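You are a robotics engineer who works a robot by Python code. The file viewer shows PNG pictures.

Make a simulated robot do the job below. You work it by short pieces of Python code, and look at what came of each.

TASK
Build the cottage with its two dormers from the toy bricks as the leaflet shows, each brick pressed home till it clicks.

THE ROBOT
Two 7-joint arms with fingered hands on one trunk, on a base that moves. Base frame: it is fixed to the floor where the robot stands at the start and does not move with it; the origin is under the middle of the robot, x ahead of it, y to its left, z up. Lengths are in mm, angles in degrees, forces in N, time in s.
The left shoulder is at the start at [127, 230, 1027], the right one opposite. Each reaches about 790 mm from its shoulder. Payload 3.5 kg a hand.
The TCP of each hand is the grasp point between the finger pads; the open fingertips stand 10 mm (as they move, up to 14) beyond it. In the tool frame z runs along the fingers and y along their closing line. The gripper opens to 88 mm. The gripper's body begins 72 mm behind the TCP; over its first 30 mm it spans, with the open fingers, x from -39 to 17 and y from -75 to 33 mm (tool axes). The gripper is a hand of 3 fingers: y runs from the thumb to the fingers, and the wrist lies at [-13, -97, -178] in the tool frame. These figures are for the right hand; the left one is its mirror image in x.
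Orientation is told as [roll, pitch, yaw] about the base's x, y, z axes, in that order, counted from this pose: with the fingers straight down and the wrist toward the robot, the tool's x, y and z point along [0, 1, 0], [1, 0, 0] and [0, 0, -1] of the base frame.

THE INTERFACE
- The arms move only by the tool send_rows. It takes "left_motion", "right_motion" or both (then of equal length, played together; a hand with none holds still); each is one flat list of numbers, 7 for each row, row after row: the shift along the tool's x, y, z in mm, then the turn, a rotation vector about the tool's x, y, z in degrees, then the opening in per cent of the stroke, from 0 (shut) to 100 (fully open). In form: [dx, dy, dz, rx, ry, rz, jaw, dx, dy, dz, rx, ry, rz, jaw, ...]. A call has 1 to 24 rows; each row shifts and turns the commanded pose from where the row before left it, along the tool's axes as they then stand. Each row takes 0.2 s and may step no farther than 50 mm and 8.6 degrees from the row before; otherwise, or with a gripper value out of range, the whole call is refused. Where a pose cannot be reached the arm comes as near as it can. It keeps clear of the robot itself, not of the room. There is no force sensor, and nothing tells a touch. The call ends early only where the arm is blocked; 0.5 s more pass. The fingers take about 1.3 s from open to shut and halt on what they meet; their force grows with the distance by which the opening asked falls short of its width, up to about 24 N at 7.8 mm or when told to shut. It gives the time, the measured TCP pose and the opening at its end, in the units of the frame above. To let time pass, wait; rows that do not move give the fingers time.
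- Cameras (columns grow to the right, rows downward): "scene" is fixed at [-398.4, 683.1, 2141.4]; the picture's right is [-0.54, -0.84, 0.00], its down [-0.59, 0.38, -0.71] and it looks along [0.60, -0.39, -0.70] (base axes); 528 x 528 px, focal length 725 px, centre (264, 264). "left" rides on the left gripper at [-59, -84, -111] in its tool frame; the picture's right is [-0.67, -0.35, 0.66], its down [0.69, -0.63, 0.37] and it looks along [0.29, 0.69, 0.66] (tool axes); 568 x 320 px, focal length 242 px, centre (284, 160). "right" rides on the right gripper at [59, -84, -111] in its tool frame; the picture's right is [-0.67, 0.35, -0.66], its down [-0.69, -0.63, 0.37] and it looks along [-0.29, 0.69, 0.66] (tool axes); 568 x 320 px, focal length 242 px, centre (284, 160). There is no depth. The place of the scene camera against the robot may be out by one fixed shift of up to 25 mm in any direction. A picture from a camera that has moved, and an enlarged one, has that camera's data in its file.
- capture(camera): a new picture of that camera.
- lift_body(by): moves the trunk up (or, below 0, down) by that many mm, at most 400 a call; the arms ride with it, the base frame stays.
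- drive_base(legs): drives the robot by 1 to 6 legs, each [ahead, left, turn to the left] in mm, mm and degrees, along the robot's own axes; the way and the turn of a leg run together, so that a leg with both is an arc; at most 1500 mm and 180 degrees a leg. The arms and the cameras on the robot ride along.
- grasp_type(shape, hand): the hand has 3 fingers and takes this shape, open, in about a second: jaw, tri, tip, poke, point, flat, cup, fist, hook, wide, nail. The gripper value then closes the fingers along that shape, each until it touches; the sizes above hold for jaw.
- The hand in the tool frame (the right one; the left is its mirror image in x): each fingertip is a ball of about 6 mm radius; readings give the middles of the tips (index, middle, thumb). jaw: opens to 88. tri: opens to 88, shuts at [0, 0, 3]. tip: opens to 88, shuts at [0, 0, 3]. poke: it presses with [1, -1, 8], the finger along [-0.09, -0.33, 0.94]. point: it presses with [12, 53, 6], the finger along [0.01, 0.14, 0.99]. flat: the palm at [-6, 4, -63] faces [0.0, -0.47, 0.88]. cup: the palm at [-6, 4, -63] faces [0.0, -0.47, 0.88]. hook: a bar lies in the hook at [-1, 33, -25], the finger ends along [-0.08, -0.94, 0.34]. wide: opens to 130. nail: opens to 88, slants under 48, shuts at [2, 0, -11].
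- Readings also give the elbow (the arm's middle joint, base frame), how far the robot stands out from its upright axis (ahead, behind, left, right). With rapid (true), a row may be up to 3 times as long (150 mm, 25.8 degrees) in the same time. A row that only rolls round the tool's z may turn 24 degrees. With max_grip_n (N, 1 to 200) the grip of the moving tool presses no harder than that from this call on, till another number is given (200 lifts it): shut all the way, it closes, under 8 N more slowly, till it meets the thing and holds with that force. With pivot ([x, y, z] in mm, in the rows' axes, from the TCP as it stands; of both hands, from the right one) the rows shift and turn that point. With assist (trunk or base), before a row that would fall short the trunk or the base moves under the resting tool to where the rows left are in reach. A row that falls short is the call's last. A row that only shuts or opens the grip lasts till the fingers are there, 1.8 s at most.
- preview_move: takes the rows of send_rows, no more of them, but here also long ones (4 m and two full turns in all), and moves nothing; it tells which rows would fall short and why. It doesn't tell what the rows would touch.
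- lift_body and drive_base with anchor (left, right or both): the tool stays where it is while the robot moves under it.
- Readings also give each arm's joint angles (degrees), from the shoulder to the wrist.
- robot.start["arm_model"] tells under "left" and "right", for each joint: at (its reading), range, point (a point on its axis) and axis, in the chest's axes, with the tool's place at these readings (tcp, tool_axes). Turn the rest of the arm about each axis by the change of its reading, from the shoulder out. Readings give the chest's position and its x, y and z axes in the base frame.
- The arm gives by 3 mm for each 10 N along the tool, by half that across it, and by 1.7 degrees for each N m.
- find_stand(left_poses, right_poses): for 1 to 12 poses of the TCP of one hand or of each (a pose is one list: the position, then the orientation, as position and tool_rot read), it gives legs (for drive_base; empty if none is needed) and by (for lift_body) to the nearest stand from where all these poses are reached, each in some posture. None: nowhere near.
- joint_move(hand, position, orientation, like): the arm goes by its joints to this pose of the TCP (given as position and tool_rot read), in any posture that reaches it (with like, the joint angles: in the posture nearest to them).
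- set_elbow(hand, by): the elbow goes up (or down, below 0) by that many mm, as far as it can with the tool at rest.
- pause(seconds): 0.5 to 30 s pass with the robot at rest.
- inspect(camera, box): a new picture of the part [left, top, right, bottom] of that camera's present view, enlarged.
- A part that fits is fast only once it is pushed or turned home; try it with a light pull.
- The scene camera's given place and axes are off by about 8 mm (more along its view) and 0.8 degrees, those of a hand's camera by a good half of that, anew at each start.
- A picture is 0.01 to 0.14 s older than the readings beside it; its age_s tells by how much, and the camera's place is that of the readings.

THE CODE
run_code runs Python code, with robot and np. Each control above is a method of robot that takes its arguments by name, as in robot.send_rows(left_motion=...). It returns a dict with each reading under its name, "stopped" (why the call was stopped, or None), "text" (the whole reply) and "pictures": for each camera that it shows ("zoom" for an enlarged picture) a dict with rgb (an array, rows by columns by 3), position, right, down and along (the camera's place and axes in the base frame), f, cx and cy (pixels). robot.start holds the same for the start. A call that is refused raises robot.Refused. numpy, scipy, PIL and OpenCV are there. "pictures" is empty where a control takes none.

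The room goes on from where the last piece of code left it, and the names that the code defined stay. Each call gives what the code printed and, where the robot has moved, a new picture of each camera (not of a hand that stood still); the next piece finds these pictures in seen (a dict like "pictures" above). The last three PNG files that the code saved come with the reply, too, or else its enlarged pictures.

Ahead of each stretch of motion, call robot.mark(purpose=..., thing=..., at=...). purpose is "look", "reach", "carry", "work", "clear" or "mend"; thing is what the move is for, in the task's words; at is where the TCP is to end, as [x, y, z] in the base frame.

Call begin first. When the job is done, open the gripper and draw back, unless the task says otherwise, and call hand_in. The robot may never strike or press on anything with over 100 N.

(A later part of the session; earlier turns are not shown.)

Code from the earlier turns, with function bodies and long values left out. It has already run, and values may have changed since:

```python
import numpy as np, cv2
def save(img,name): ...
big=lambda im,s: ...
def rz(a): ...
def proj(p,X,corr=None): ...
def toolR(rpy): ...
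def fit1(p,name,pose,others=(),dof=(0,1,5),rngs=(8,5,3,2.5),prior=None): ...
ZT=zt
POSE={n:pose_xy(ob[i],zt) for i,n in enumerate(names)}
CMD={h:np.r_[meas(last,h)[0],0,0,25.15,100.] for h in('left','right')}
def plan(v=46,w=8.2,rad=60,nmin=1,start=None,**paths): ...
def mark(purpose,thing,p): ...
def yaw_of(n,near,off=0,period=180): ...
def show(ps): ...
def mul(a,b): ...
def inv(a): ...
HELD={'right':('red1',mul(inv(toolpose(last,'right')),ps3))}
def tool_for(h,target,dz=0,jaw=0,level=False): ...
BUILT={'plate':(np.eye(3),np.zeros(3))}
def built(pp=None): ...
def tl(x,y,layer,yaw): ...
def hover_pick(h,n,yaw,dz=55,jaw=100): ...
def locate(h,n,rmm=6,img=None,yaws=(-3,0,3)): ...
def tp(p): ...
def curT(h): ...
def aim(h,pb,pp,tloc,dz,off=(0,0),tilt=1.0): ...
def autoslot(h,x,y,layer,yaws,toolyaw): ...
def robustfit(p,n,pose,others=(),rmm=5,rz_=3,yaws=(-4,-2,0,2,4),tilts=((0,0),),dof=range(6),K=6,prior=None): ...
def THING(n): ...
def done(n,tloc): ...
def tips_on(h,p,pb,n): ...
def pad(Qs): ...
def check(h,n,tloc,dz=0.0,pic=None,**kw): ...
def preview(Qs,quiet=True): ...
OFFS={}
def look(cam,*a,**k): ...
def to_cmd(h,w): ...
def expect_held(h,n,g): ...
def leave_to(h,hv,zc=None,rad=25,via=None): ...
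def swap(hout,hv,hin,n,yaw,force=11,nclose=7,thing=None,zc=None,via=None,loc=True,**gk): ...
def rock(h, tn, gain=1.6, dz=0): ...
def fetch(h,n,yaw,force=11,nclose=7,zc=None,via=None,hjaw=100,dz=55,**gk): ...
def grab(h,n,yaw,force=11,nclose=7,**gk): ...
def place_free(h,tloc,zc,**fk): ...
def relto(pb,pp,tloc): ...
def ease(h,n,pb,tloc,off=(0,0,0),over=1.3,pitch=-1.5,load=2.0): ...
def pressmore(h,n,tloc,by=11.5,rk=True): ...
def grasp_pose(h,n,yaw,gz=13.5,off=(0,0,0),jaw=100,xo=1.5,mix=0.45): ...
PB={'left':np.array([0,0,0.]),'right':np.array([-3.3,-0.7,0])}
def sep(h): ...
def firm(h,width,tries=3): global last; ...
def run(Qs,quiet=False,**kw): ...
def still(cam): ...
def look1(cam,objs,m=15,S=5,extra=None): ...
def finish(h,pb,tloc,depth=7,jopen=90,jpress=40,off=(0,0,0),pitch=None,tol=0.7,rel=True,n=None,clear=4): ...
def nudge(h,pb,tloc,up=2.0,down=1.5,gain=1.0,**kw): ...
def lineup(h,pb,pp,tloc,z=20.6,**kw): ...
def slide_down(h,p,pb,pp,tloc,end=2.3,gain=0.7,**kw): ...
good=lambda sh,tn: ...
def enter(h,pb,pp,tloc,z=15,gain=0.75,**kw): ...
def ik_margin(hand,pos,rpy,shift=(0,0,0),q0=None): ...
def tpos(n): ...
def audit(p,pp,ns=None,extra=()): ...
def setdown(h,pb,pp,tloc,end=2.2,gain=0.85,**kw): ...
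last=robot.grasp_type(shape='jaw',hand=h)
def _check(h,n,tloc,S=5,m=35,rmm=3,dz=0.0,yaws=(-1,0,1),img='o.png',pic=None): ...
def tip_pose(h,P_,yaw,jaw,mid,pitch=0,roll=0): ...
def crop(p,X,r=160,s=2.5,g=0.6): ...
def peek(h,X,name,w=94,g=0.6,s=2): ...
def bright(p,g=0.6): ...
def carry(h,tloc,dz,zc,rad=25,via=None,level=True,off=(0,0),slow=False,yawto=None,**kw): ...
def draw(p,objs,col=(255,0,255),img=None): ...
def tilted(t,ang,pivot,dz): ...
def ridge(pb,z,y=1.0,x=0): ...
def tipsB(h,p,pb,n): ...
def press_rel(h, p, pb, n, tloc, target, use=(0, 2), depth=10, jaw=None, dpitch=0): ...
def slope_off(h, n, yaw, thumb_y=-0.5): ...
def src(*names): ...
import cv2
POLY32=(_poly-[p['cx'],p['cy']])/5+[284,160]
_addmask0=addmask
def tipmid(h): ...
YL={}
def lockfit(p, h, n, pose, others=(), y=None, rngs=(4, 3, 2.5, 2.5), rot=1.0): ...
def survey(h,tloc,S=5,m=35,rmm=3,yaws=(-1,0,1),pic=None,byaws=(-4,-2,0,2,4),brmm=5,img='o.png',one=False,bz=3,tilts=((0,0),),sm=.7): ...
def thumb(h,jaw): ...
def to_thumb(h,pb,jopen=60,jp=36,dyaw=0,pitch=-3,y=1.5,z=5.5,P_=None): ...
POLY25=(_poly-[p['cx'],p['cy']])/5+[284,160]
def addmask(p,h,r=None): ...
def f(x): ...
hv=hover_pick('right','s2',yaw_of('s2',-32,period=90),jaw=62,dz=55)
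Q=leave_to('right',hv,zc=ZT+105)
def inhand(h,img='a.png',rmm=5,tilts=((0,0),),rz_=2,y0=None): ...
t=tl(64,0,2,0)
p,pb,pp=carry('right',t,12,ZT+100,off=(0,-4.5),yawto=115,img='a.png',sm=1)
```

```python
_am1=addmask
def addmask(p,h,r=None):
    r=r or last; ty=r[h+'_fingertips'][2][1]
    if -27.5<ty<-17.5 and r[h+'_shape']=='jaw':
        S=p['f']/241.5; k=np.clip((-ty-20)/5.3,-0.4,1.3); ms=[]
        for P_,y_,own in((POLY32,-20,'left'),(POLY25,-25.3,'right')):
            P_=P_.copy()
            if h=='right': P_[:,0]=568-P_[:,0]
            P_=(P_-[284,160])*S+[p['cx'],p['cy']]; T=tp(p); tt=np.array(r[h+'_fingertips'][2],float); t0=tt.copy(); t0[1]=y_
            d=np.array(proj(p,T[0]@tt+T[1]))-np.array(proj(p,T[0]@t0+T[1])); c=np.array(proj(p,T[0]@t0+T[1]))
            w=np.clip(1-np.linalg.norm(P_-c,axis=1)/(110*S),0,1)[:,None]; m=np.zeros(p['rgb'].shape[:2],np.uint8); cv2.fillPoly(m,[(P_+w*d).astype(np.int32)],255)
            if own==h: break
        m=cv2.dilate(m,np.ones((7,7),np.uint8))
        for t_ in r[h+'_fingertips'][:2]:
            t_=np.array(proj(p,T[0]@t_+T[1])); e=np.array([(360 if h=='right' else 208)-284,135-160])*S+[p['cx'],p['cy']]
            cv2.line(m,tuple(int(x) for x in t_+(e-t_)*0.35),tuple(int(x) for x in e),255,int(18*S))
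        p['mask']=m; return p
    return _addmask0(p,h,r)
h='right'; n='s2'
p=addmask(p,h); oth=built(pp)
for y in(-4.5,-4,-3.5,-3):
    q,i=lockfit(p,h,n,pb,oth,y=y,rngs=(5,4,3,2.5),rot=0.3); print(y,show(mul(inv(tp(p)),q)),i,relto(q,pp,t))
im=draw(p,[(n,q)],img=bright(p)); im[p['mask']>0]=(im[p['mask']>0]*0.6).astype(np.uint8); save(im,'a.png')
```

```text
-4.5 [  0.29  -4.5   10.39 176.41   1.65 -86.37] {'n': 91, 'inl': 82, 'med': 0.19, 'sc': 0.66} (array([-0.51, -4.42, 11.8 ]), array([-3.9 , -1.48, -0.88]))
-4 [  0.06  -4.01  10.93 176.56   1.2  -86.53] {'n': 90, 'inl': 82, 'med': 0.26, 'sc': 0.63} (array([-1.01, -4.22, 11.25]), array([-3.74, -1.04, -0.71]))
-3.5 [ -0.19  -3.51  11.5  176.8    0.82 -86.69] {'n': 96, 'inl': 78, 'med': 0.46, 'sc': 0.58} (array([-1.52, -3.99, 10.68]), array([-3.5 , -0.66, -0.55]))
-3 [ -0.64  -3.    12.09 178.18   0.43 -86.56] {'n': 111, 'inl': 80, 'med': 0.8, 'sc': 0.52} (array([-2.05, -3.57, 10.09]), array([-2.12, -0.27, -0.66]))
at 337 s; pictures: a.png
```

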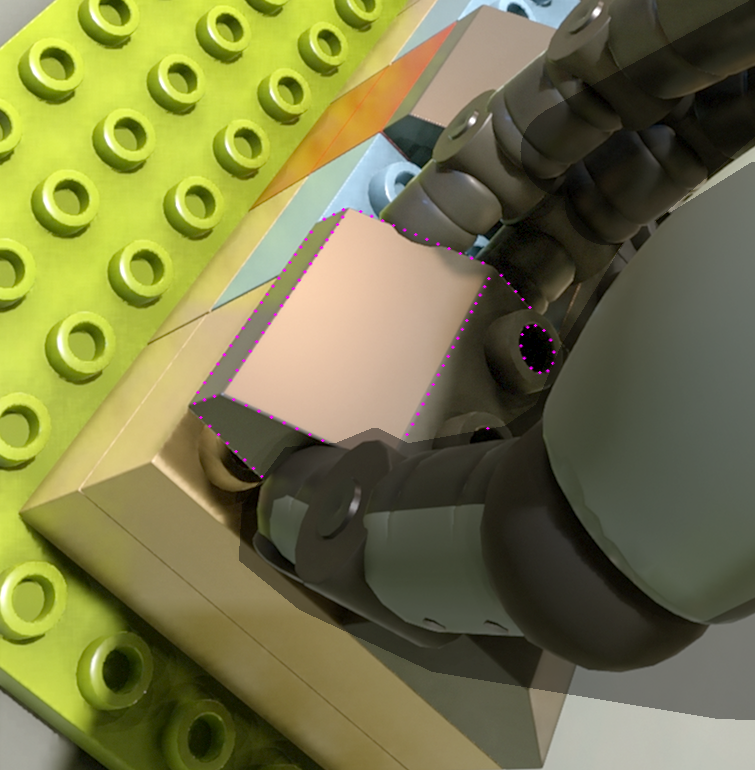

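```python
pb,i=lockfit(p,h,n,pb,oth,y=-4.0,rngs=(5,4,3,2.5),rot=0.3); HELD[h]=(n,mul(inv(tp(p)),pb)); YL[h]=-4.0-tipmid(h)
mark('carry',THING(n),aim(h,pb,pp,t,3))
run({h:np.array([aim(h,pb,pp,t,z,off=o,tilt=0.75) for z,o in((9.5,(0,-2.2)),(7.5,(0,-0.9)),(6.2,(0,-0.6)))])},quiet=True)
p,pb,pp=survey(h,t,rmm=3,one=True,brmm=2,byaws=(-1,0,1),bz=2,img='a.png',sm=.8); sh,tn=relto(pb,pp,t)
```

```text
free [ -0.45  -3.35  11.84 179.37   0.65 -86.47] 0.62 [0.53, 0.61]
s2 {'n': 87, 'inl': 80, 'med': 0.3, 'sc': 0.61} in hand [  0.11  -4.01  10.92 176.3    1.15 -86.54]
plate [612.65 -40.85 833.08   0.     0.04 -66.43] {'n': 1171, 'inl': 965, 'med': 0.59} T-cmd [-0.39  3.1  -1.77]
>> vs slot: shift [-0.4  -0.34  6.58] turn [-1.19 -0.11  0.2 ]
at 338 s; pictures: scene, right, a.png
```

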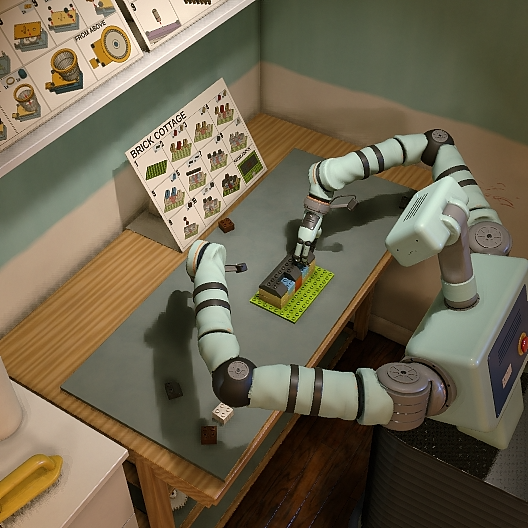

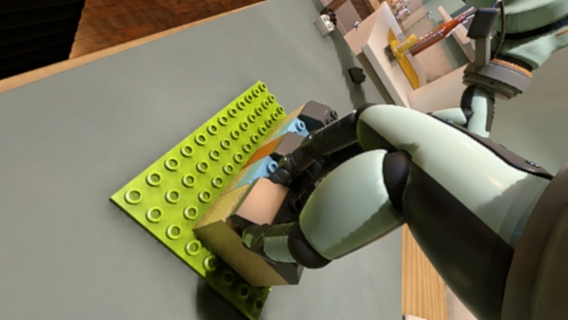

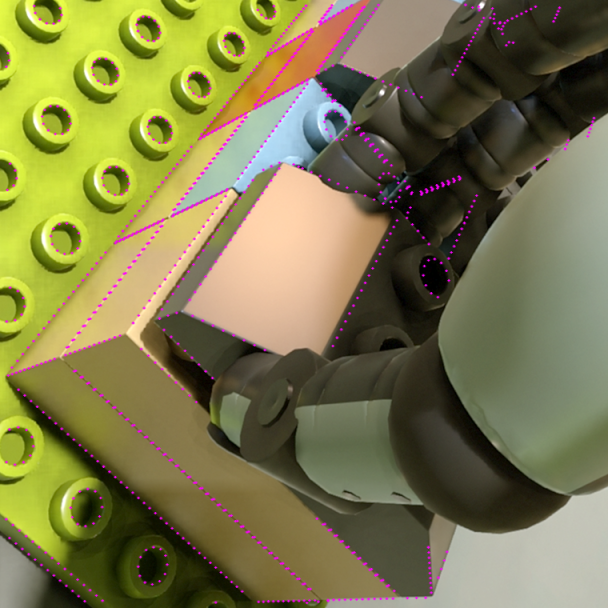

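```python
run({h:np.array([aim(h,pb,pp,t,z,off=(-0.1,-0.3),tilt=0.3) for z in(4.5,2.6)])},quiet=True)
p,pb,pp=survey(h,t,rmm=3,one=True,brmm=2,byaws=(-1,0,1),bz=2,img='b.png',sm=.7); sh,tn=relto(pb,pp,t)
if np.abs(sh[:2]).max()<0.8 and sh[2]<4.2:
    to_thumb('right',pb,jopen=52,jp=29,dyaw=6,pitch=-3,z=6.5)
    p,pb,sh,tn=check('right',n,t,dz=3,img='a.png'); tips_on('right',p,pb,n)
```

```text
free [ -0.76  -3.22  11.55 178.57   1.5  -87.06] 0.6 [0.53, 0.55]
s2 {'n': 91, 'inl': 76, 'med': 0.32, 'sc': 0.55} in hand [  0.28  -4.    10.57 177.07   1.67 -87.06]
plate [611.85 -40.05 832.74  -0.05   0.05 -66.31] {'n': 1133, 'inl': 946, 'med': 0.61} T-cmd [-1.58  4.22  0.04]
>> vs slot: shift [-0.52 -0.93  5.1 ] turn [-0.33 -0.72  0.68]
at 338 s; pictures: scene, b.png
```

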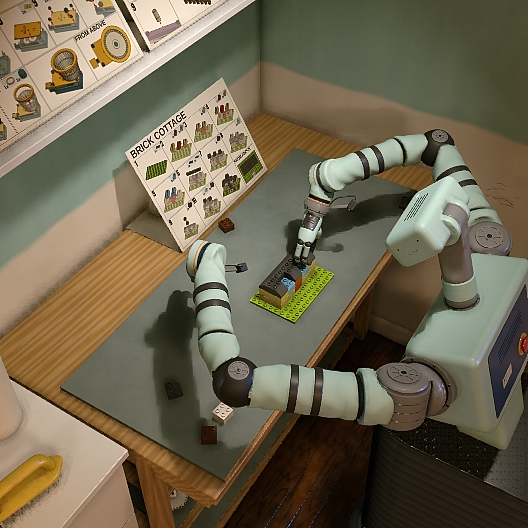

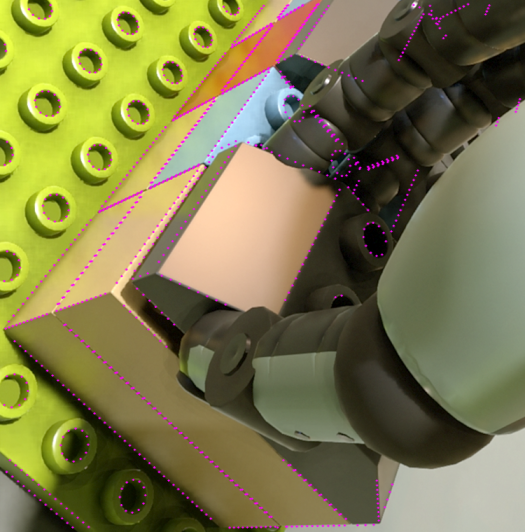

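```python
run({h:np.array([aim(h,pb,pp,t,z,off=(0.3,-0.1),tilt=0.3) for z in(7.3,5.2)])},quiet=True)
p,pb,pp=survey(h,t,rmm=3,one=True,brmm=2,byaws=(-1,0,1),bz=2,img='b.png',sm=.9); sh,tn=relto(pb,pp,t)
```

```text
free [ -0.53  -2.47  11.97 178.     1.52 -87.21] 0.6 [0.56, 0.56]
s2 {'n': 98, 'inl': 82, 'med': 0.34, 'sc': 0.56} in hand [  0.61  -3.6   10.56 176.94   1.77 -87.06]
plate [613.52 -39.5  833.05   0.05   0.09 -66.27] {'n': 1104, 'inl': 930, 'med': 0.6} T-cmd [-0.11  5.09  0.11]
>> vs slot: shift [-0.49 -0.43  5.01] turn [-0.26 -0.7  -0.24]
at 339 s; pictures: scene, b.png
```

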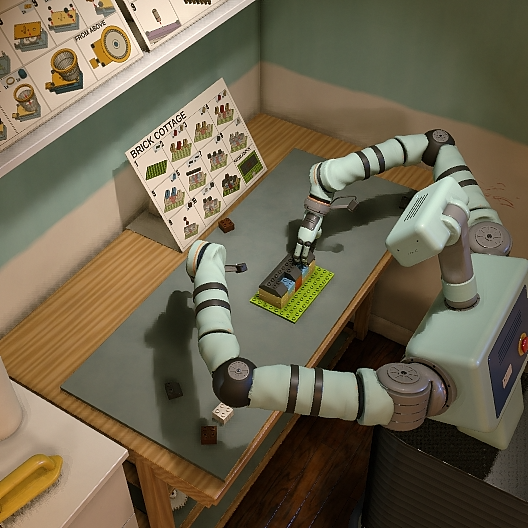

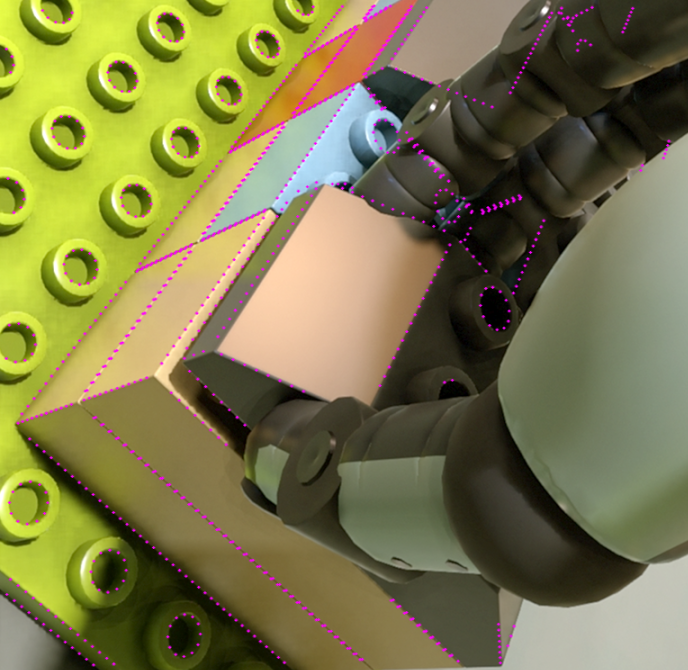

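```python
OFFS['right'][2]=1.6
to_thumb('right',pb,jopen=52,jp=29,dyaw=6,pitch=-3,z=6)
p,pb,sh,tn=check('right',n,t,dz=3,img='a.png'); tips_on('right',p,pb,n)
```

```text
plate [613.95 -41.5  832.76   0.05  -0.07 -66.37] {'n': 1081, 'inl': 877, 'med': 0.59}
>> s2 {'n': 144, 'inl': 127, 'med': 0.46, 'sc': [0.75, 0.75, 0.75, 0.75]} vs slot: shift [-0.15  0.14  3.26] turn [-1.83 -1.56  0.06]
tips in brick frame (z over its top): [[-35.8, -10.2, 14.7], [-39.9, 3.0, 14.9], [2.0, 0.3, 12.6]] T-cmd [ 0.09  2.61 -1.94]
at 342 s; pictures: scene, right, a.png
```

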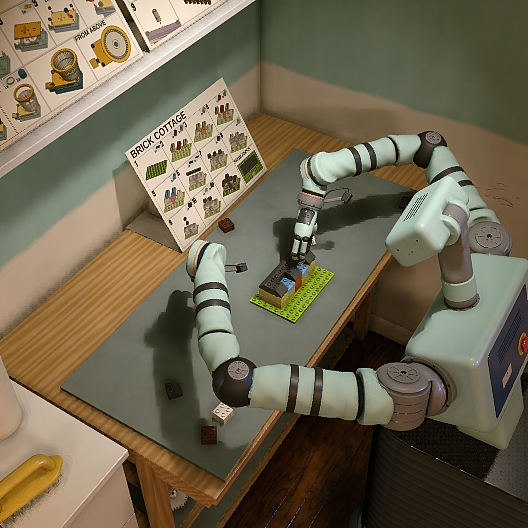

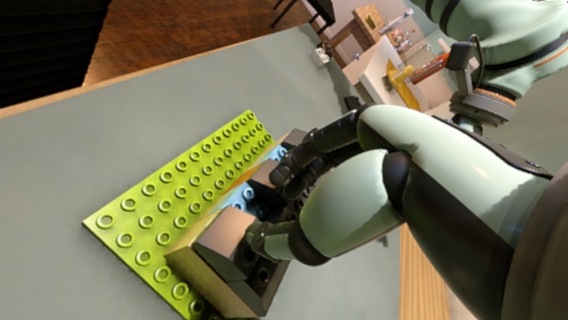

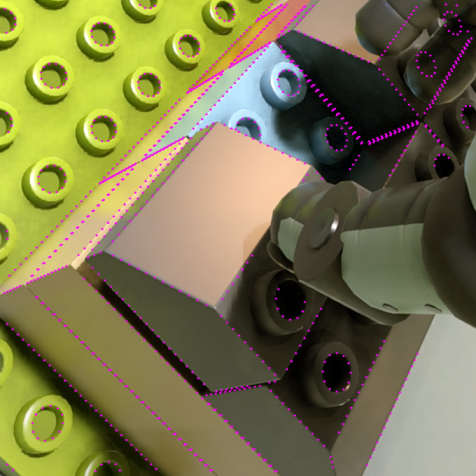

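```python
mark('work',THING('s2'),CMD['right']-[0,0,16,0,0,0,0])
p,pb,sh,tn=press_rel('right',p,pb,'s2',t,(1.5,1.8,6),use=(2,),depth=7.5)
```

```text
right t=343.0 pos[630.3 -81.9 905.9] rot[ -0.2  -3.1 122.2] d[-0.67  3.78  5.87] [-0.2  -0.1   0.02] w=27.3 tips[[5.0, 18.2, 2.9], [-8.6, 18.2, 2.7], [0.7, -18.9, 2.1]] elbow(uv)[ 368. -666.] 1088.9
plate [613.94 -40.67 831.73   0.11  -0.14 -66.21] {'n': 1077, 'inl': 879, 'med': 0.6}
>> s2 {'n': 119, 'inl': 114, 'med': 0.41, 'sc': [0.81, 0.81, 0.81, 0.81]} vs slot: shift [-0.43  0.16 -0.72] turn [-0.76 -0.14 -0.05]
tips in brick frame (z over its top): [[-35.8, -9.9, 7.9], [-37.8, 3.5, 8.4], [0.2, -0.1, 6.9]] T-cmd [-0.65  3.17  4.58]
at 343 s; pictures: scene, right, a.png
```

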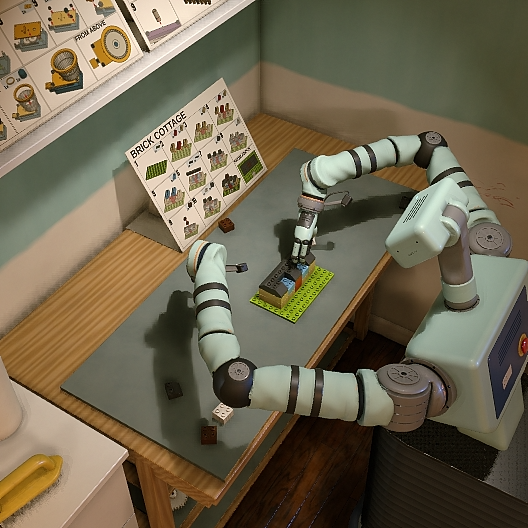

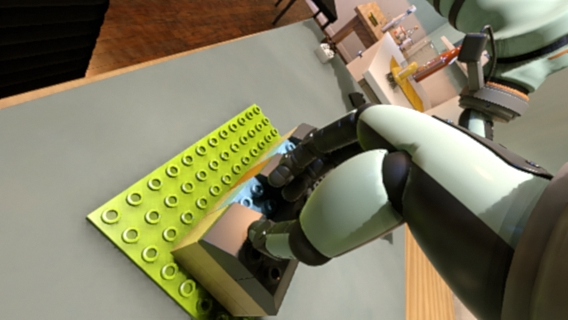

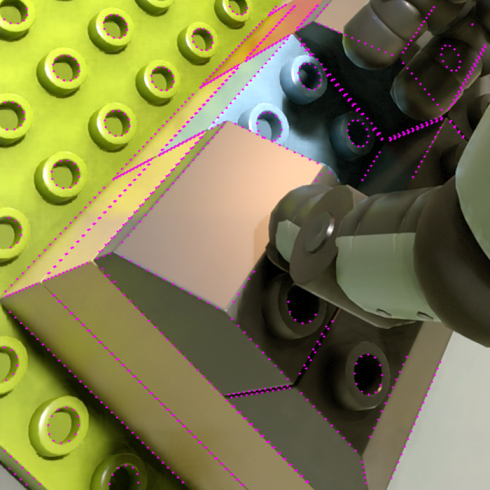

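```python
done('s2',t)
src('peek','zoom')
X=mul(POSE['plate'],tl(80,0,2,0))[1]; peek('right',X,'a.png')
r=robot.inspect(camera='scene',box=[168,150,232,214]); z1=r['pictures']['zoom']['rgb']
r=robot.inspect(camera='scene',box=[204,140,268,204]); z2=r['pictures']['zoom']['rgb']
r=robot.inspect(camera='scene',box=[160,186,224,250]); z3=r['pictures']['zoom']['rgb']
print(z1.shape); save(np.hstack([z3,z2]),'b.png')
```

```text
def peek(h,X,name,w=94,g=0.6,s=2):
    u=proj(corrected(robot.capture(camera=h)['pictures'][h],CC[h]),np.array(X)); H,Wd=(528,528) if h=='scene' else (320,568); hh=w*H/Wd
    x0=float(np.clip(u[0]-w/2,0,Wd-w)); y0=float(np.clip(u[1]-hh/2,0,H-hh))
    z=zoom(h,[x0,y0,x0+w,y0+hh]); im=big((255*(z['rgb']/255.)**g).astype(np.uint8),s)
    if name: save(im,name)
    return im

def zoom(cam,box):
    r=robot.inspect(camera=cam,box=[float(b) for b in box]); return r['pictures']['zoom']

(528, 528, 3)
at 343 s; pictures: a.png, b.png
```

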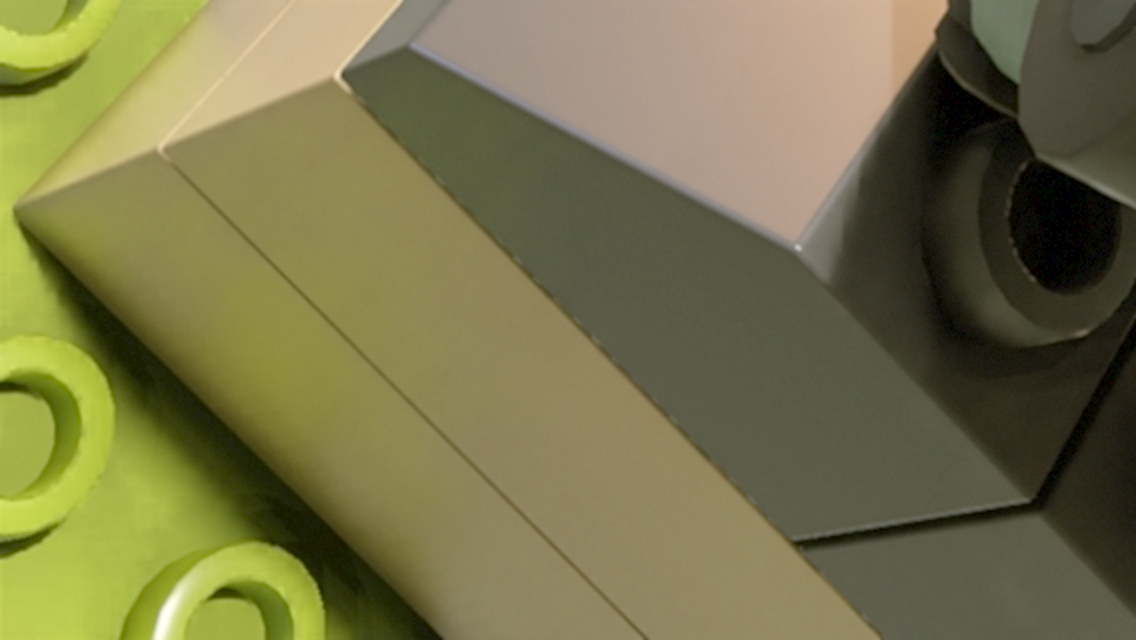

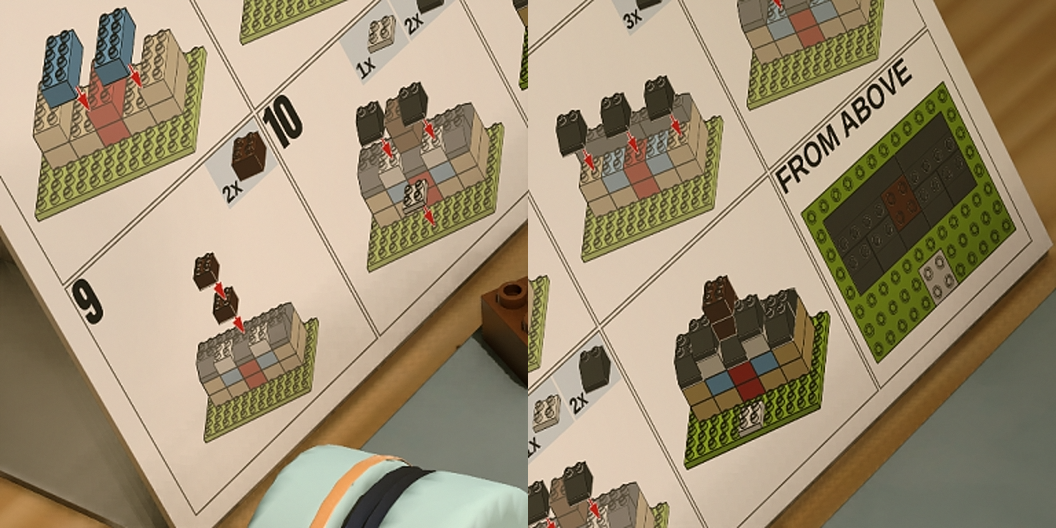

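```python
locate('left','white1',img='a.png')
def white_grasp(n,yaw,roll=30,yo=-10.0,gz=13.4,jaw=62):
    g=grasp_pose('left',n,yaw,gz=gz,xo=-yo,jaw=jaw); g[3]=roll; return g
yw=yaw_of('white1',-9.8,period=90); g=white_grasp('white1',yw); print(g, ik_margin('left',g[:3],g[3:6]))
for x in(-32,32):
    P_=mul(POSE['plate'],tl(x,-10,2,0))[1]+[0,0,26]; print(P_,ik_margin('left',P_,[30,0,-66.3]))
for yw_ in(-70.9,19.1):
    P_=POSE['white2'][1]+[0,0,13]; print(yw_,ik_margin('left',P_,[30,0,yw_]))
for yw_ in(0.3,90.3): print(yw_,ik_margin('right',POSE['brown1'][1]+[0,0,12],[0,0,yw_]))
Rg=toolR(g[3:6])
for nm,v in(('index',[-5,19.5,3.4]),('middle',[9,19.5,3.4]),('thumb',[-.7,-20,1.5]),('cam',[-59,-84,-111])):
    X=g[:3]-OFFS['left']+Rg@v; print(nm,(rz(-yw)@(X-POSE['white1'][1])).round(1), mul(inv(POSE['plate']),(np.eye(3),X))[1].round(0))
```

```text
white1 was [678.46 175.6  832.68   0.     0.    -9.77] seen [678.28 174.94 831.66   0.     0.    -9.86] {'n': 276, 'inl': 255, 'med': 0.32}
[680.03 163.3  846.73  30.     0.    -9.86  62.  ] (np.float64(0.0001617200985395403), np.float64(48.2757454877333), 4, array([ 96.4 ,  48.53, -66.88,  95.72,  70.63, -89.25,  53.69]))
[591.76 -15.36 902.48] (np.float64(0.0041396245955465085), np.float64(25.33615312845238), 4, array([ 91.18,  46.88, -50.45, 118.66,  89.75, -80.4 ,  11.88]))
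[617.57 -73.92 902.63] (np.float64(0.0015181401842820341), np.float64(32.60559653781333), 4, array([105.44,  41.02, -65.56, 111.39,  85.29, -70.04,  17.76]))
-70.9 (np.float64(0.05085322371953878), np.float64(13.922484602476061), 5, array([ 131.97,  119.55, -124.91,  119.61,  150.08,  -52.8 ,  -91.86]))
19.1 (np.float64(0.1608519607321975), np.float64(1.6965341604036723), 4, array([  35.51,   72.52,   -5.27,  142.3 ,   88.33, -133.8 ,   82.89]))
0.3 (np.float64(0.0024094440774436615), np.float64(36.48194448848621), 4, array([109.59,  30.87, -81.45,  38.48,  88.87, -81.08,  85.4 ]))
90.3 (np.float64(24.14940947197501), np.float64(9.426671049113281), 4, array([106.81,  29.03, -70.54,  11.43, 142.5 , -79.67, -42.84]))
index [ 17.9 -12.8   7.4] [-151.  154.    7.]
middle [17.9 -0.7 14.4] [-161.  160.   14.]
thumb [-21.6 -10.   11.2] [-175.  122.   11.]
cam [ -85.6 -116.8   79.5] [-121.   10.   80.]
at 343 s; pictures: a.png
```

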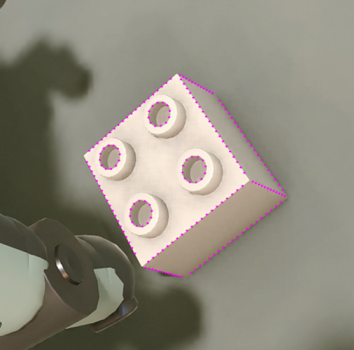

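```python
g=white_grasp('white1',yw,gz=14.3,yo=-9.8); expect_held('left','white1',g)
hv=hover_pick('right','brown1',yaw_of('brown1',0,period=90),jaw=62,dz=60)
Qr=leave_to('right',hv,zc=ZT+108)
m=g.copy(); m[2]+=16; m[3]=27
Ql=plan(left=[m,g],v=22,rad=15,nmin=6)['left']; c_=g.copy(); c_[6]=0; Ql=np.vstack([Ql,g]+[c_]*5); print(len(Qr),len(Ql)); print(Ql.round(0)[:8]); print(Qr.round(0)[::3])
Qs=pad({'right':Qr,'left':Ql}); r=preview(Qs)
```

```text
18 12
[[679. 174. 901.   3.   0. -10.  62.]
 [679. 171. 890.  10.   0. -10.  62.]
 [679. 168. 879.  17.   0. -10.  62.]
 [680. 165. 867.  24.   0. -10.  62.]
 [680. 163. 854.  29.   0. -10.  62.]
 [680. 163. 848.  30.   0. -10.  62.]
 [680. 163. 848.  30.   0. -10.  62.]
 [680. 163. 848.  30.   0. -10.   0.]]
[[631. -86. 922.   0.  -1. 122.  41.]
 [676. -74. 939.   0.   0.  99.  53.]
 [722. -63. 937.   0.   0.  76.  55.]
 [768. -51. 935.   0.   0.  52.  57.]
 [814. -39. 934.   0.   0.  28.  59.]
 [862. -27. 930.   0.   0.   5.  62.]]
18 rows: every row is in reach
at 343 s; pictures: scene
```

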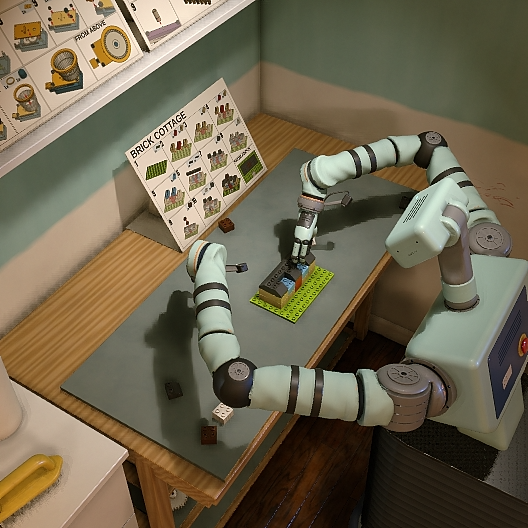

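```python
mark('reach',THING('white1'),g); run(Qs,max_grip_n=11); p,ps=inhand('left',img='a.png')
```

```text
right t=347.9 pos[893.3 -13.3 903.9] rot[-0.2  0.1  0.5] d[-1.57  5.37 -2.78] [-0.2   0.1   0.21] w=53.9 tips[[5.7, 33.2, 2.7], [-9.4, 32.8, 3.6], [0.1, -33.3, 3.1]] elbow(uv)[ 434. -469.] 1095.9
left t=347.9 pos[679.1 165.4 847.2] rot[29.6  0.  -9.9] d[-0.97  1.9  -0.43] [-0.4   0.   -0.04] w=24.9 tips[[-6.3, 16.7, 3.2], [8.7, 17.0, 2.9], [0.0, -22.0, 3.3]] elbow(uv)[422. 108.] 1030.0
free [ -1.18  -0.88  15.56 150.62  -1.    89.93] {'n': 126, 'inl': 111, 'med': 0.51, 'sc': [0.67, 0.67, 0.67, 0.67]}
white1 [678.19 174.55 833.26   0.47   1.11  -9.14] {'n': 122, 'inl': 107, 'med': 0.44, 'sc': 0.66} in hand [ -1.31  -1.21  15.25 150.71  -1.24  89.84]
tips in brick frame (z over its top): [[17.6, -10.5, -10.3], [18.0, 2.4, -2.7], [-21.0, -4.4, -8.0]] T-cmd [-1.77  4.5  -0.48]
at 348 s; pictures: scene, right, left, a.png
```

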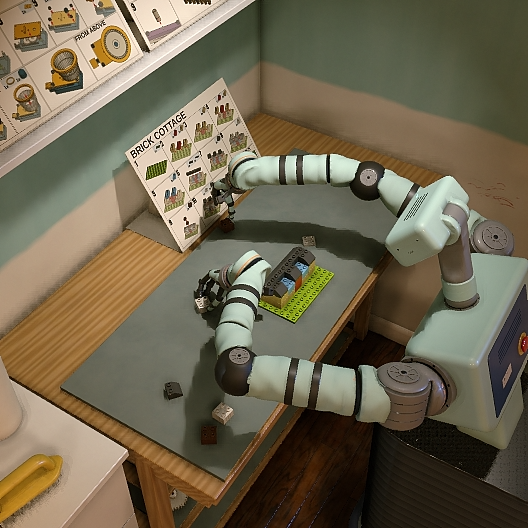

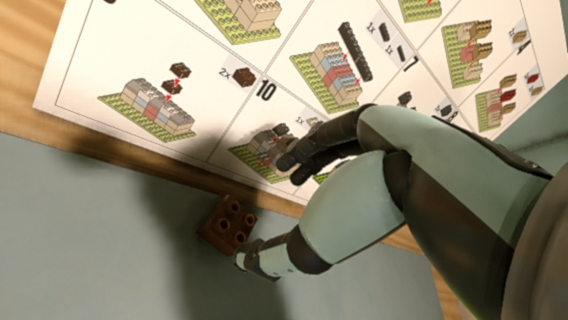

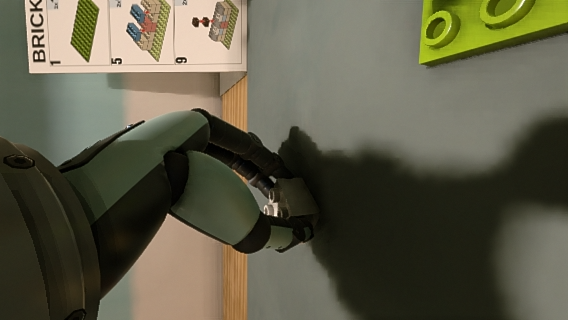

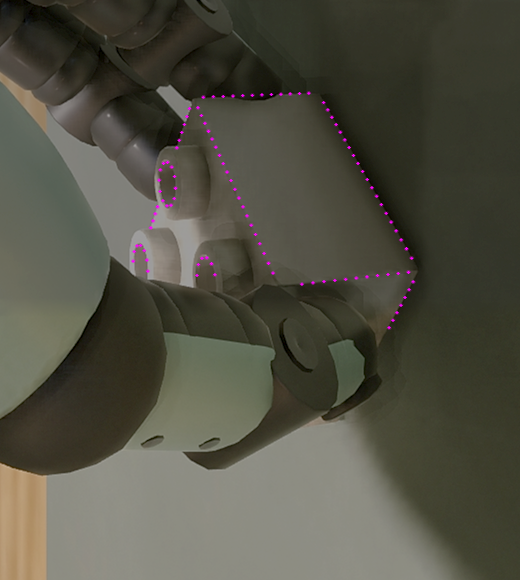

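```python
PB['right']=np.array([0.,0,0])
h='left'; n='white1'
t=autoslot(h,-32,0,2,(0,90,180,270),-66); print(show(t), tool_for(h,mul(POSE['plate'],t),dz=27))
def arc(h,end,zc,jaw0=None):
    a=CMD[h].copy(); a[2]=max(a[2]+8,zc); b=end.copy(); b[2]=max(zc,end[2])
    if jaw0 is not None: a[6]=jaw0
    return [a,b,end] if b[2]>end[2]+1 else [a,end]
p,pb,pp=carry(h,t,26,ZT+103,level=False,yawto=-66,img='a.png',sm=1,slow=True)
```

```text
[-32.     0.    44.84   0.     0.     0.  ] [595.43 -14.67 917.45  29.41  -1.14 -66.97   0.  ]
12 rows: every row is in reach
left t=350.8 pos[594.6 -14.1 918.3] rot[ 29.1  -1.  -66.9] d[-1.99  2.65  1.12] [-0.2   0.    0.06] w=25.0 tips[[-5.8, 16.8, 2.6], [10.0, 16.7, 2.3], [-0.8, -22.3, 3.2]] elbow(uv)[417. 115.] 1040.6
free [ -1.9   -1.04  15.42 150.37  -1.14  87.58] 0.73 [0.73, 0.47]
white1 {'n': 136, 'inl': 113, 'med': 0.55, 'sc': 0.73} in hand [ -2.08  -1.41  15.06 150.39  -1.43  87.53]
plate [611.67 -41.23 831.02  -0.15   0.22 -66.5 ] {'n': 981, 'inl': 789, 'med': 0.59} T-cmd [-2.39  3.5  -0.09]
>> vs slot: shift [-2.09  0.44 26.9 ] turn [-0.5  -0.95  2.43]
at 351 s; pictures: scene, left, a.png
```

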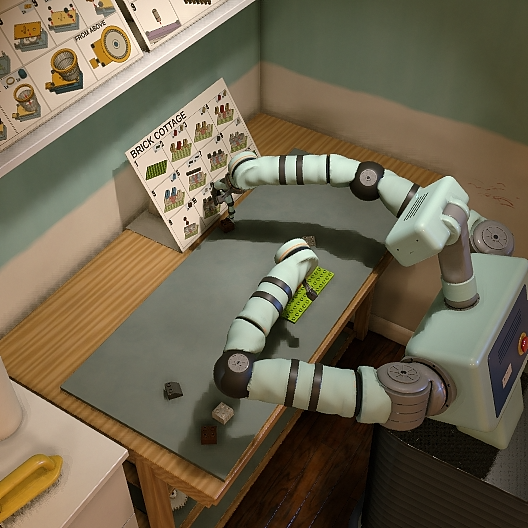

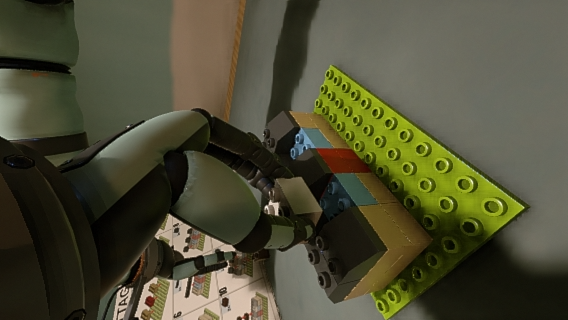

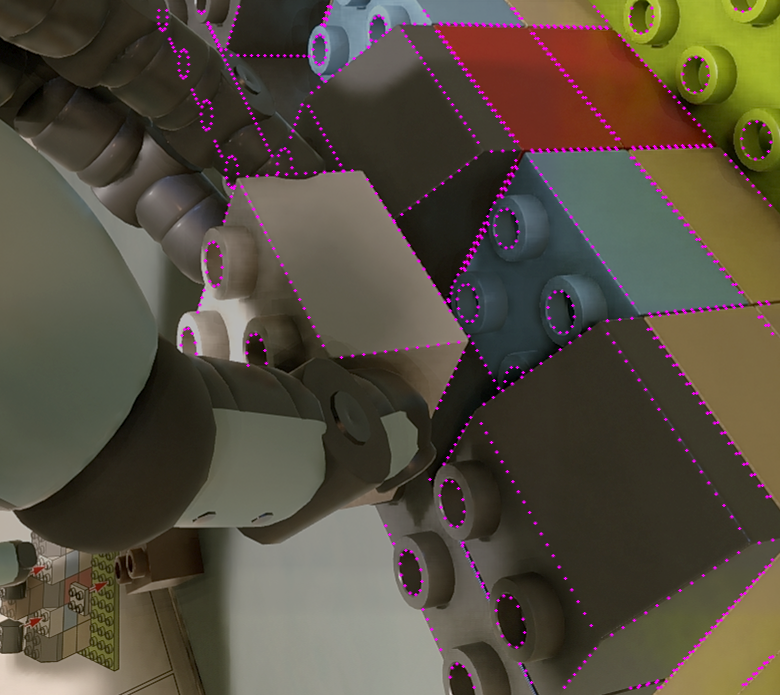

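```python
mark('carry',THING(n),aim(h,pb,pp,t,13.5))
run({h:np.array([aim(h,pb,pp,t,z,off=(o,-0.9),tilt=0.8) for z,o in((24.5,-0.4),(20.8,0))])},quiet=True)
p,pb,pp=survey(h,t,rmm=3,one=True,brmm=2,byaws=(-1,0,1),bz=2,img='a.png',sm=1); sh,tn=relto(pb,pp,t)
```

```text
free [ -1.51  -1.1   15.4  150.96  -1.33  88.45] 0.8 [0.78, 0.78]
white1 {'n': 133, 'inl': 117, 'med': 0.3, 'sc': 0.78} in hand [ -1.64  -1.41  15.11 151.04  -1.54  88.34]
plate [612.45 -41.34 831.81  -0.12   0.27 -66.33] {'n': 906, 'inl': 702, 'med': 0.63} T-cmd [-0.98  2.78  1.16]
>> vs slot: shift [ 0.86  0.05 21.46] turn [ 0.89 -0.02 -0.9 ]
at 352 s; pictures: scene, left, a.png
```

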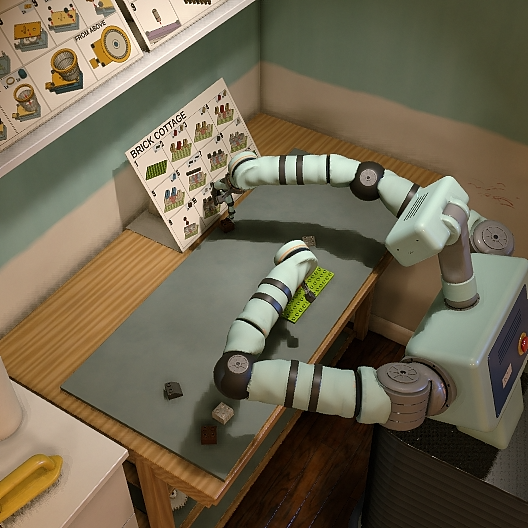

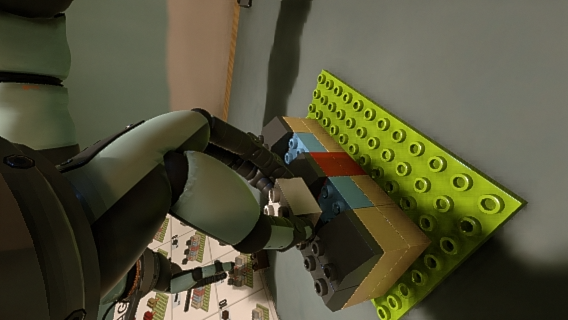

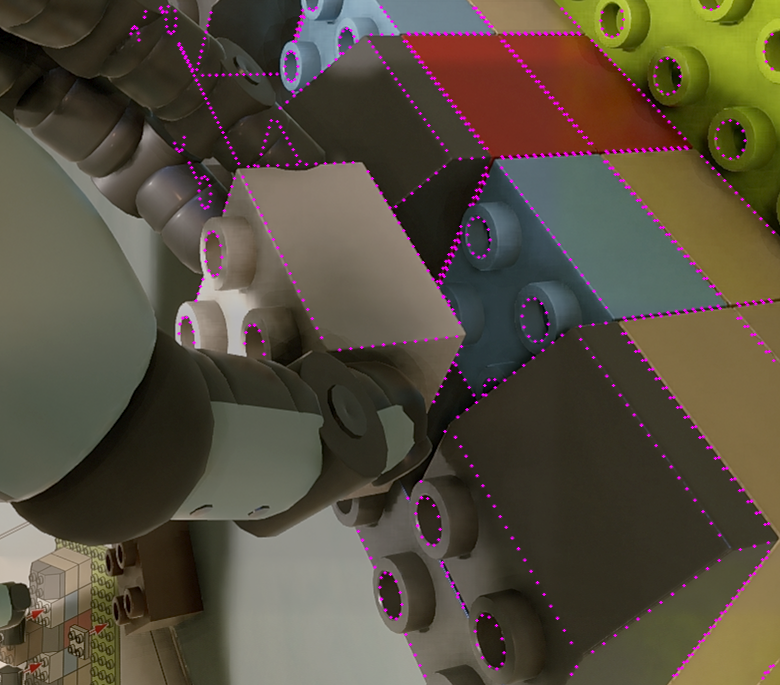

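```python
run({h:np.array([aim(h,pb,pp,t,z,off=(0.0,-1.0),tilt=0.4) for z in(20.3,18.0,15.5)])},quiet=True)
p,pb,pp=survey(h,t,rmm=3,one=True,brmm=2,byaws=(-1,0,1),bz=3,tilts=((0,0),(3,0),(-3,0)),img='a.png',sm=1); sh,tn=relto(pb,pp,t); tips_on(h,p,pb,n)
```

```text
free [  0.89  -1.07  14.46 158.66   0.74  87.94] 0.79 [0.79, 0.27]
white1 {'n': 132, 'inl': 115, 'med': 0.43, 'sc': 0.79} in hand [  0.98  -0.89  14.64 158.62   0.86  88.  ]
plate [610.67 -40.94 830.5   -0.12   0.3  -66.25] {'n': 822, 'inl': 632, 'med': 0.63} T-cmd [-3.69  2.81  1.65]
>> vs slot: shift [ 0.42  0.1  18.99] turn [ 8.25 -2.07 -0.65]
tips in brick frame (z over its top): [[17.6, -11.2, -10.4], [18.1, 3.4, -4.4], [-20.2, -4.6, -7.7]] T-cmd [-3.69  2.81  1.65]
at 352 s; pictures: scene, left, a.png
```

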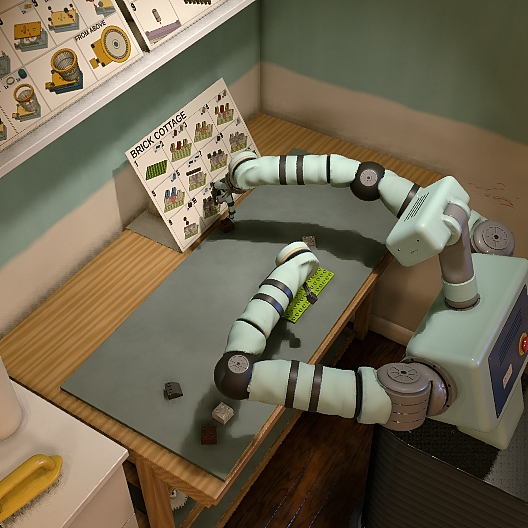

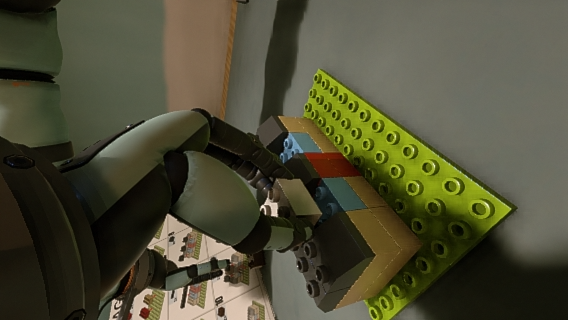

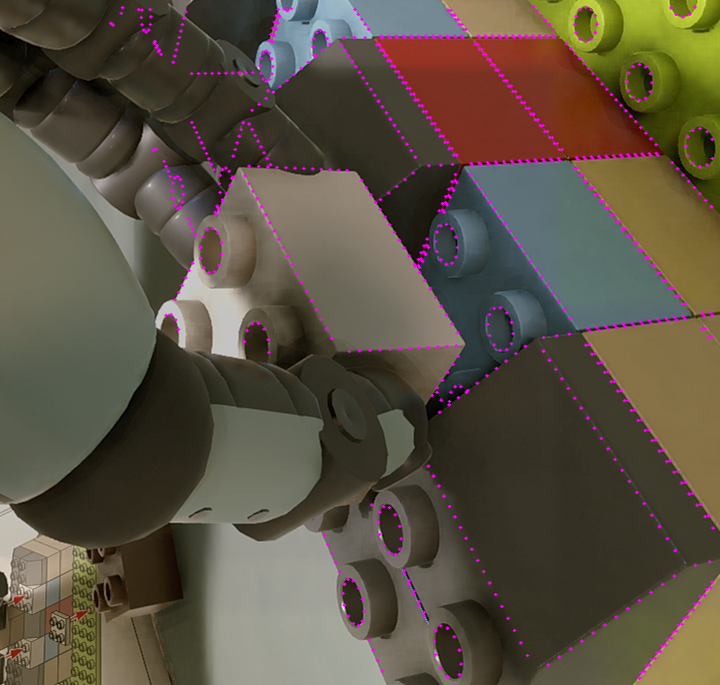

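```python
print(last['left_fingertips'])
oth=built(pp)+[(n,pb)]
for nm in('s4','s3','sl6','blue1','red2','tanB','tanD','tanA'):
    ps=mul(pp,BUILT[nm]); s=fit1(p,nm,ps,oth,dof=(0,1,2),rngs=(6,4,3,2.5))
    if s: print(nm,show(BUILT[nm]),relto(s[0],pp,BUILT[nm])[0],s[1])
M=mul(inv(mul(pp,t)),pb)
for sx in(-1,1):
    for sy in(-1,1): print(sx,sy,(M[0]@[sx*15.8,sy*15.8,0]+M[1]).round(2))
im=peek('left',pb[1]+pb[0]@[-15,5,0],None,w=110); save(im,'a.png')
r=robot.inspect(camera='scene',box=[255,230,335,310]); save(big(r['pictures']['zoom']['rgb'],1.5) if False else r['pictures']['zoom']['rgb'],'b.png')
```

```text
[[-5.8, 16.8, 2.6], [10.0, 16.7, 2.3], [0.0, -21.2, 3.0]]
s4 [-64.     0.    44.84   0.     0.     0.  ] [-0.06 -0.4  -0.08] {'n': 144, 'inl': 135, 'med': 0.34}
s3 [ 0.    0.   44.84  0.    0.    0.  ] [ 0.19  0.14 -0.26] {'n': 68, 'inl': 62, 'med': 0.4}
sl6 [-32.    32.    44.84   0.     0.   180.  ] [-0.45 -0.99  0.64] {'n': 54, 'inl': 51, 'med': 0.61}
blue1 [32.   16.   25.64  0.    0.   90.  ] [-0.73 -0.48  0.56] {'n': 74, 'inl': 70, 'med': 0.24}
red2 [ 0.   16.   25.64  0.    0.   90.  ] [-3.64 -2.84  3.06] {'n': 73, 'inl': 67, 'med': 0.34}
tanB [64.   16.   25.64  0.    0.   90.  ] [0.19 0.   0.34] {'n': 5, 'inl': 5, 'med': 0.14}
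tanD [-64.    16.    25.64   0.     0.    90.  ] [ 0.17 -0.02 -0.01] {'n': 32, 'inl': 32, 'med': 0.04}
tanA [32.   16.    6.44  0.    0.   90.  ] [-4.53 -3.1   4.16] {'n': 23, 'inl': 23, 'med': 0.09}
-1 -1 [-15.51 -15.31  16.16]
-1 1 [-15.23  15.96  20.7 ]
1 -1 [ 16.07 -15.75  17.27]
1 1 [16.35 15.52 21.81]
at 352 s; pictures: a.png, b.png
```

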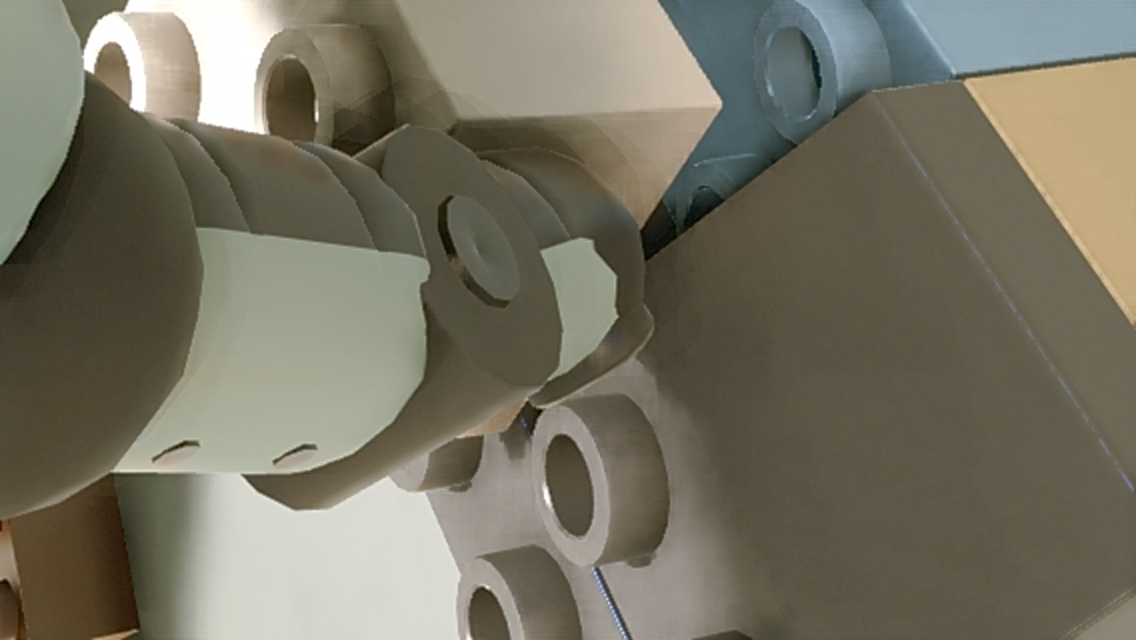

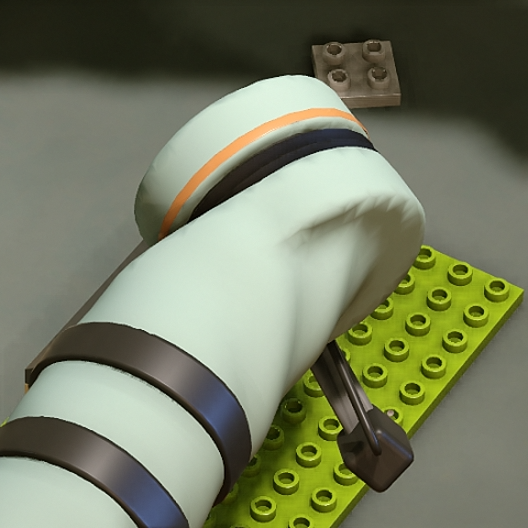

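```python
mark('mend',THING(n),aim(h,pb,pp,t,13.5))
q1=CMD[h]+[0,0,3.5,0,0,0,0]; q2=aim(h,pb,pp,t,23,off=(-0.25,-1.2),tilt=0.55)
run({h:np.array([q1,q2])},quiet=True)
p,pb,pp=survey(h,t,rmm=3,one=True,brmm=2,byaws=(-1,0,1),bz=3,tilts=((0,0),(3,0),(-3,0)),img='a.png',sm=.8); sh,tn=relto(pb,pp,t); tips_on(h,p,pb,n)
def corners(pb,pp,t):
    M=mul(inv(mul(pp,t)),pb); M=(t[0]@M[0]@t[0].T,t[0]@M[1])
    for sx in(-1,1): print([ (M[0]@[sx*15.8,sy*15.8,0]+M[1]).round(2).tolist() for sy in(-1,0,1)])
corners(pb,pp,t)
```

```text
free [ -0.53  -1.4   15.01 153.28  -0.76  88.67] 0.74 [0.69, 0.51]
white1 {'n': 127, 'inl': 100, 'med': 0.67, 'sc': 0.69} in hand [ -0.24  -0.89  15.49 153.35  -0.4   88.82]
plate [612.73 -40.96 831.03  -0.2    0.28 -66.37] {'n': 936, 'inl': 754, 'med': 0.59} T-cmd [-0.73  2.73 -0.3 ]
>> vs slot: shift [ 0.12 -1.37 19.23] turn [-1.74  0.75 -0.04]
tips in brick frame (z over its top): [[17.5, -11.1, -9.7], [17.7, 2.9, -2.4], [-20.4, -4.9, -7.4]] T-cmd [-0.73  2.73 -0.3 ]
[[-15.68, -17.15, 19.92], [-15.67, -1.36, 19.44], [-15.67, 14.43, 18.96]]
[[15.92, -17.18, 19.51], [15.92, -1.39, 19.03], [15.93, 14.41, 18.55]]
at 353 s; pictures: scene, left, a.png
```

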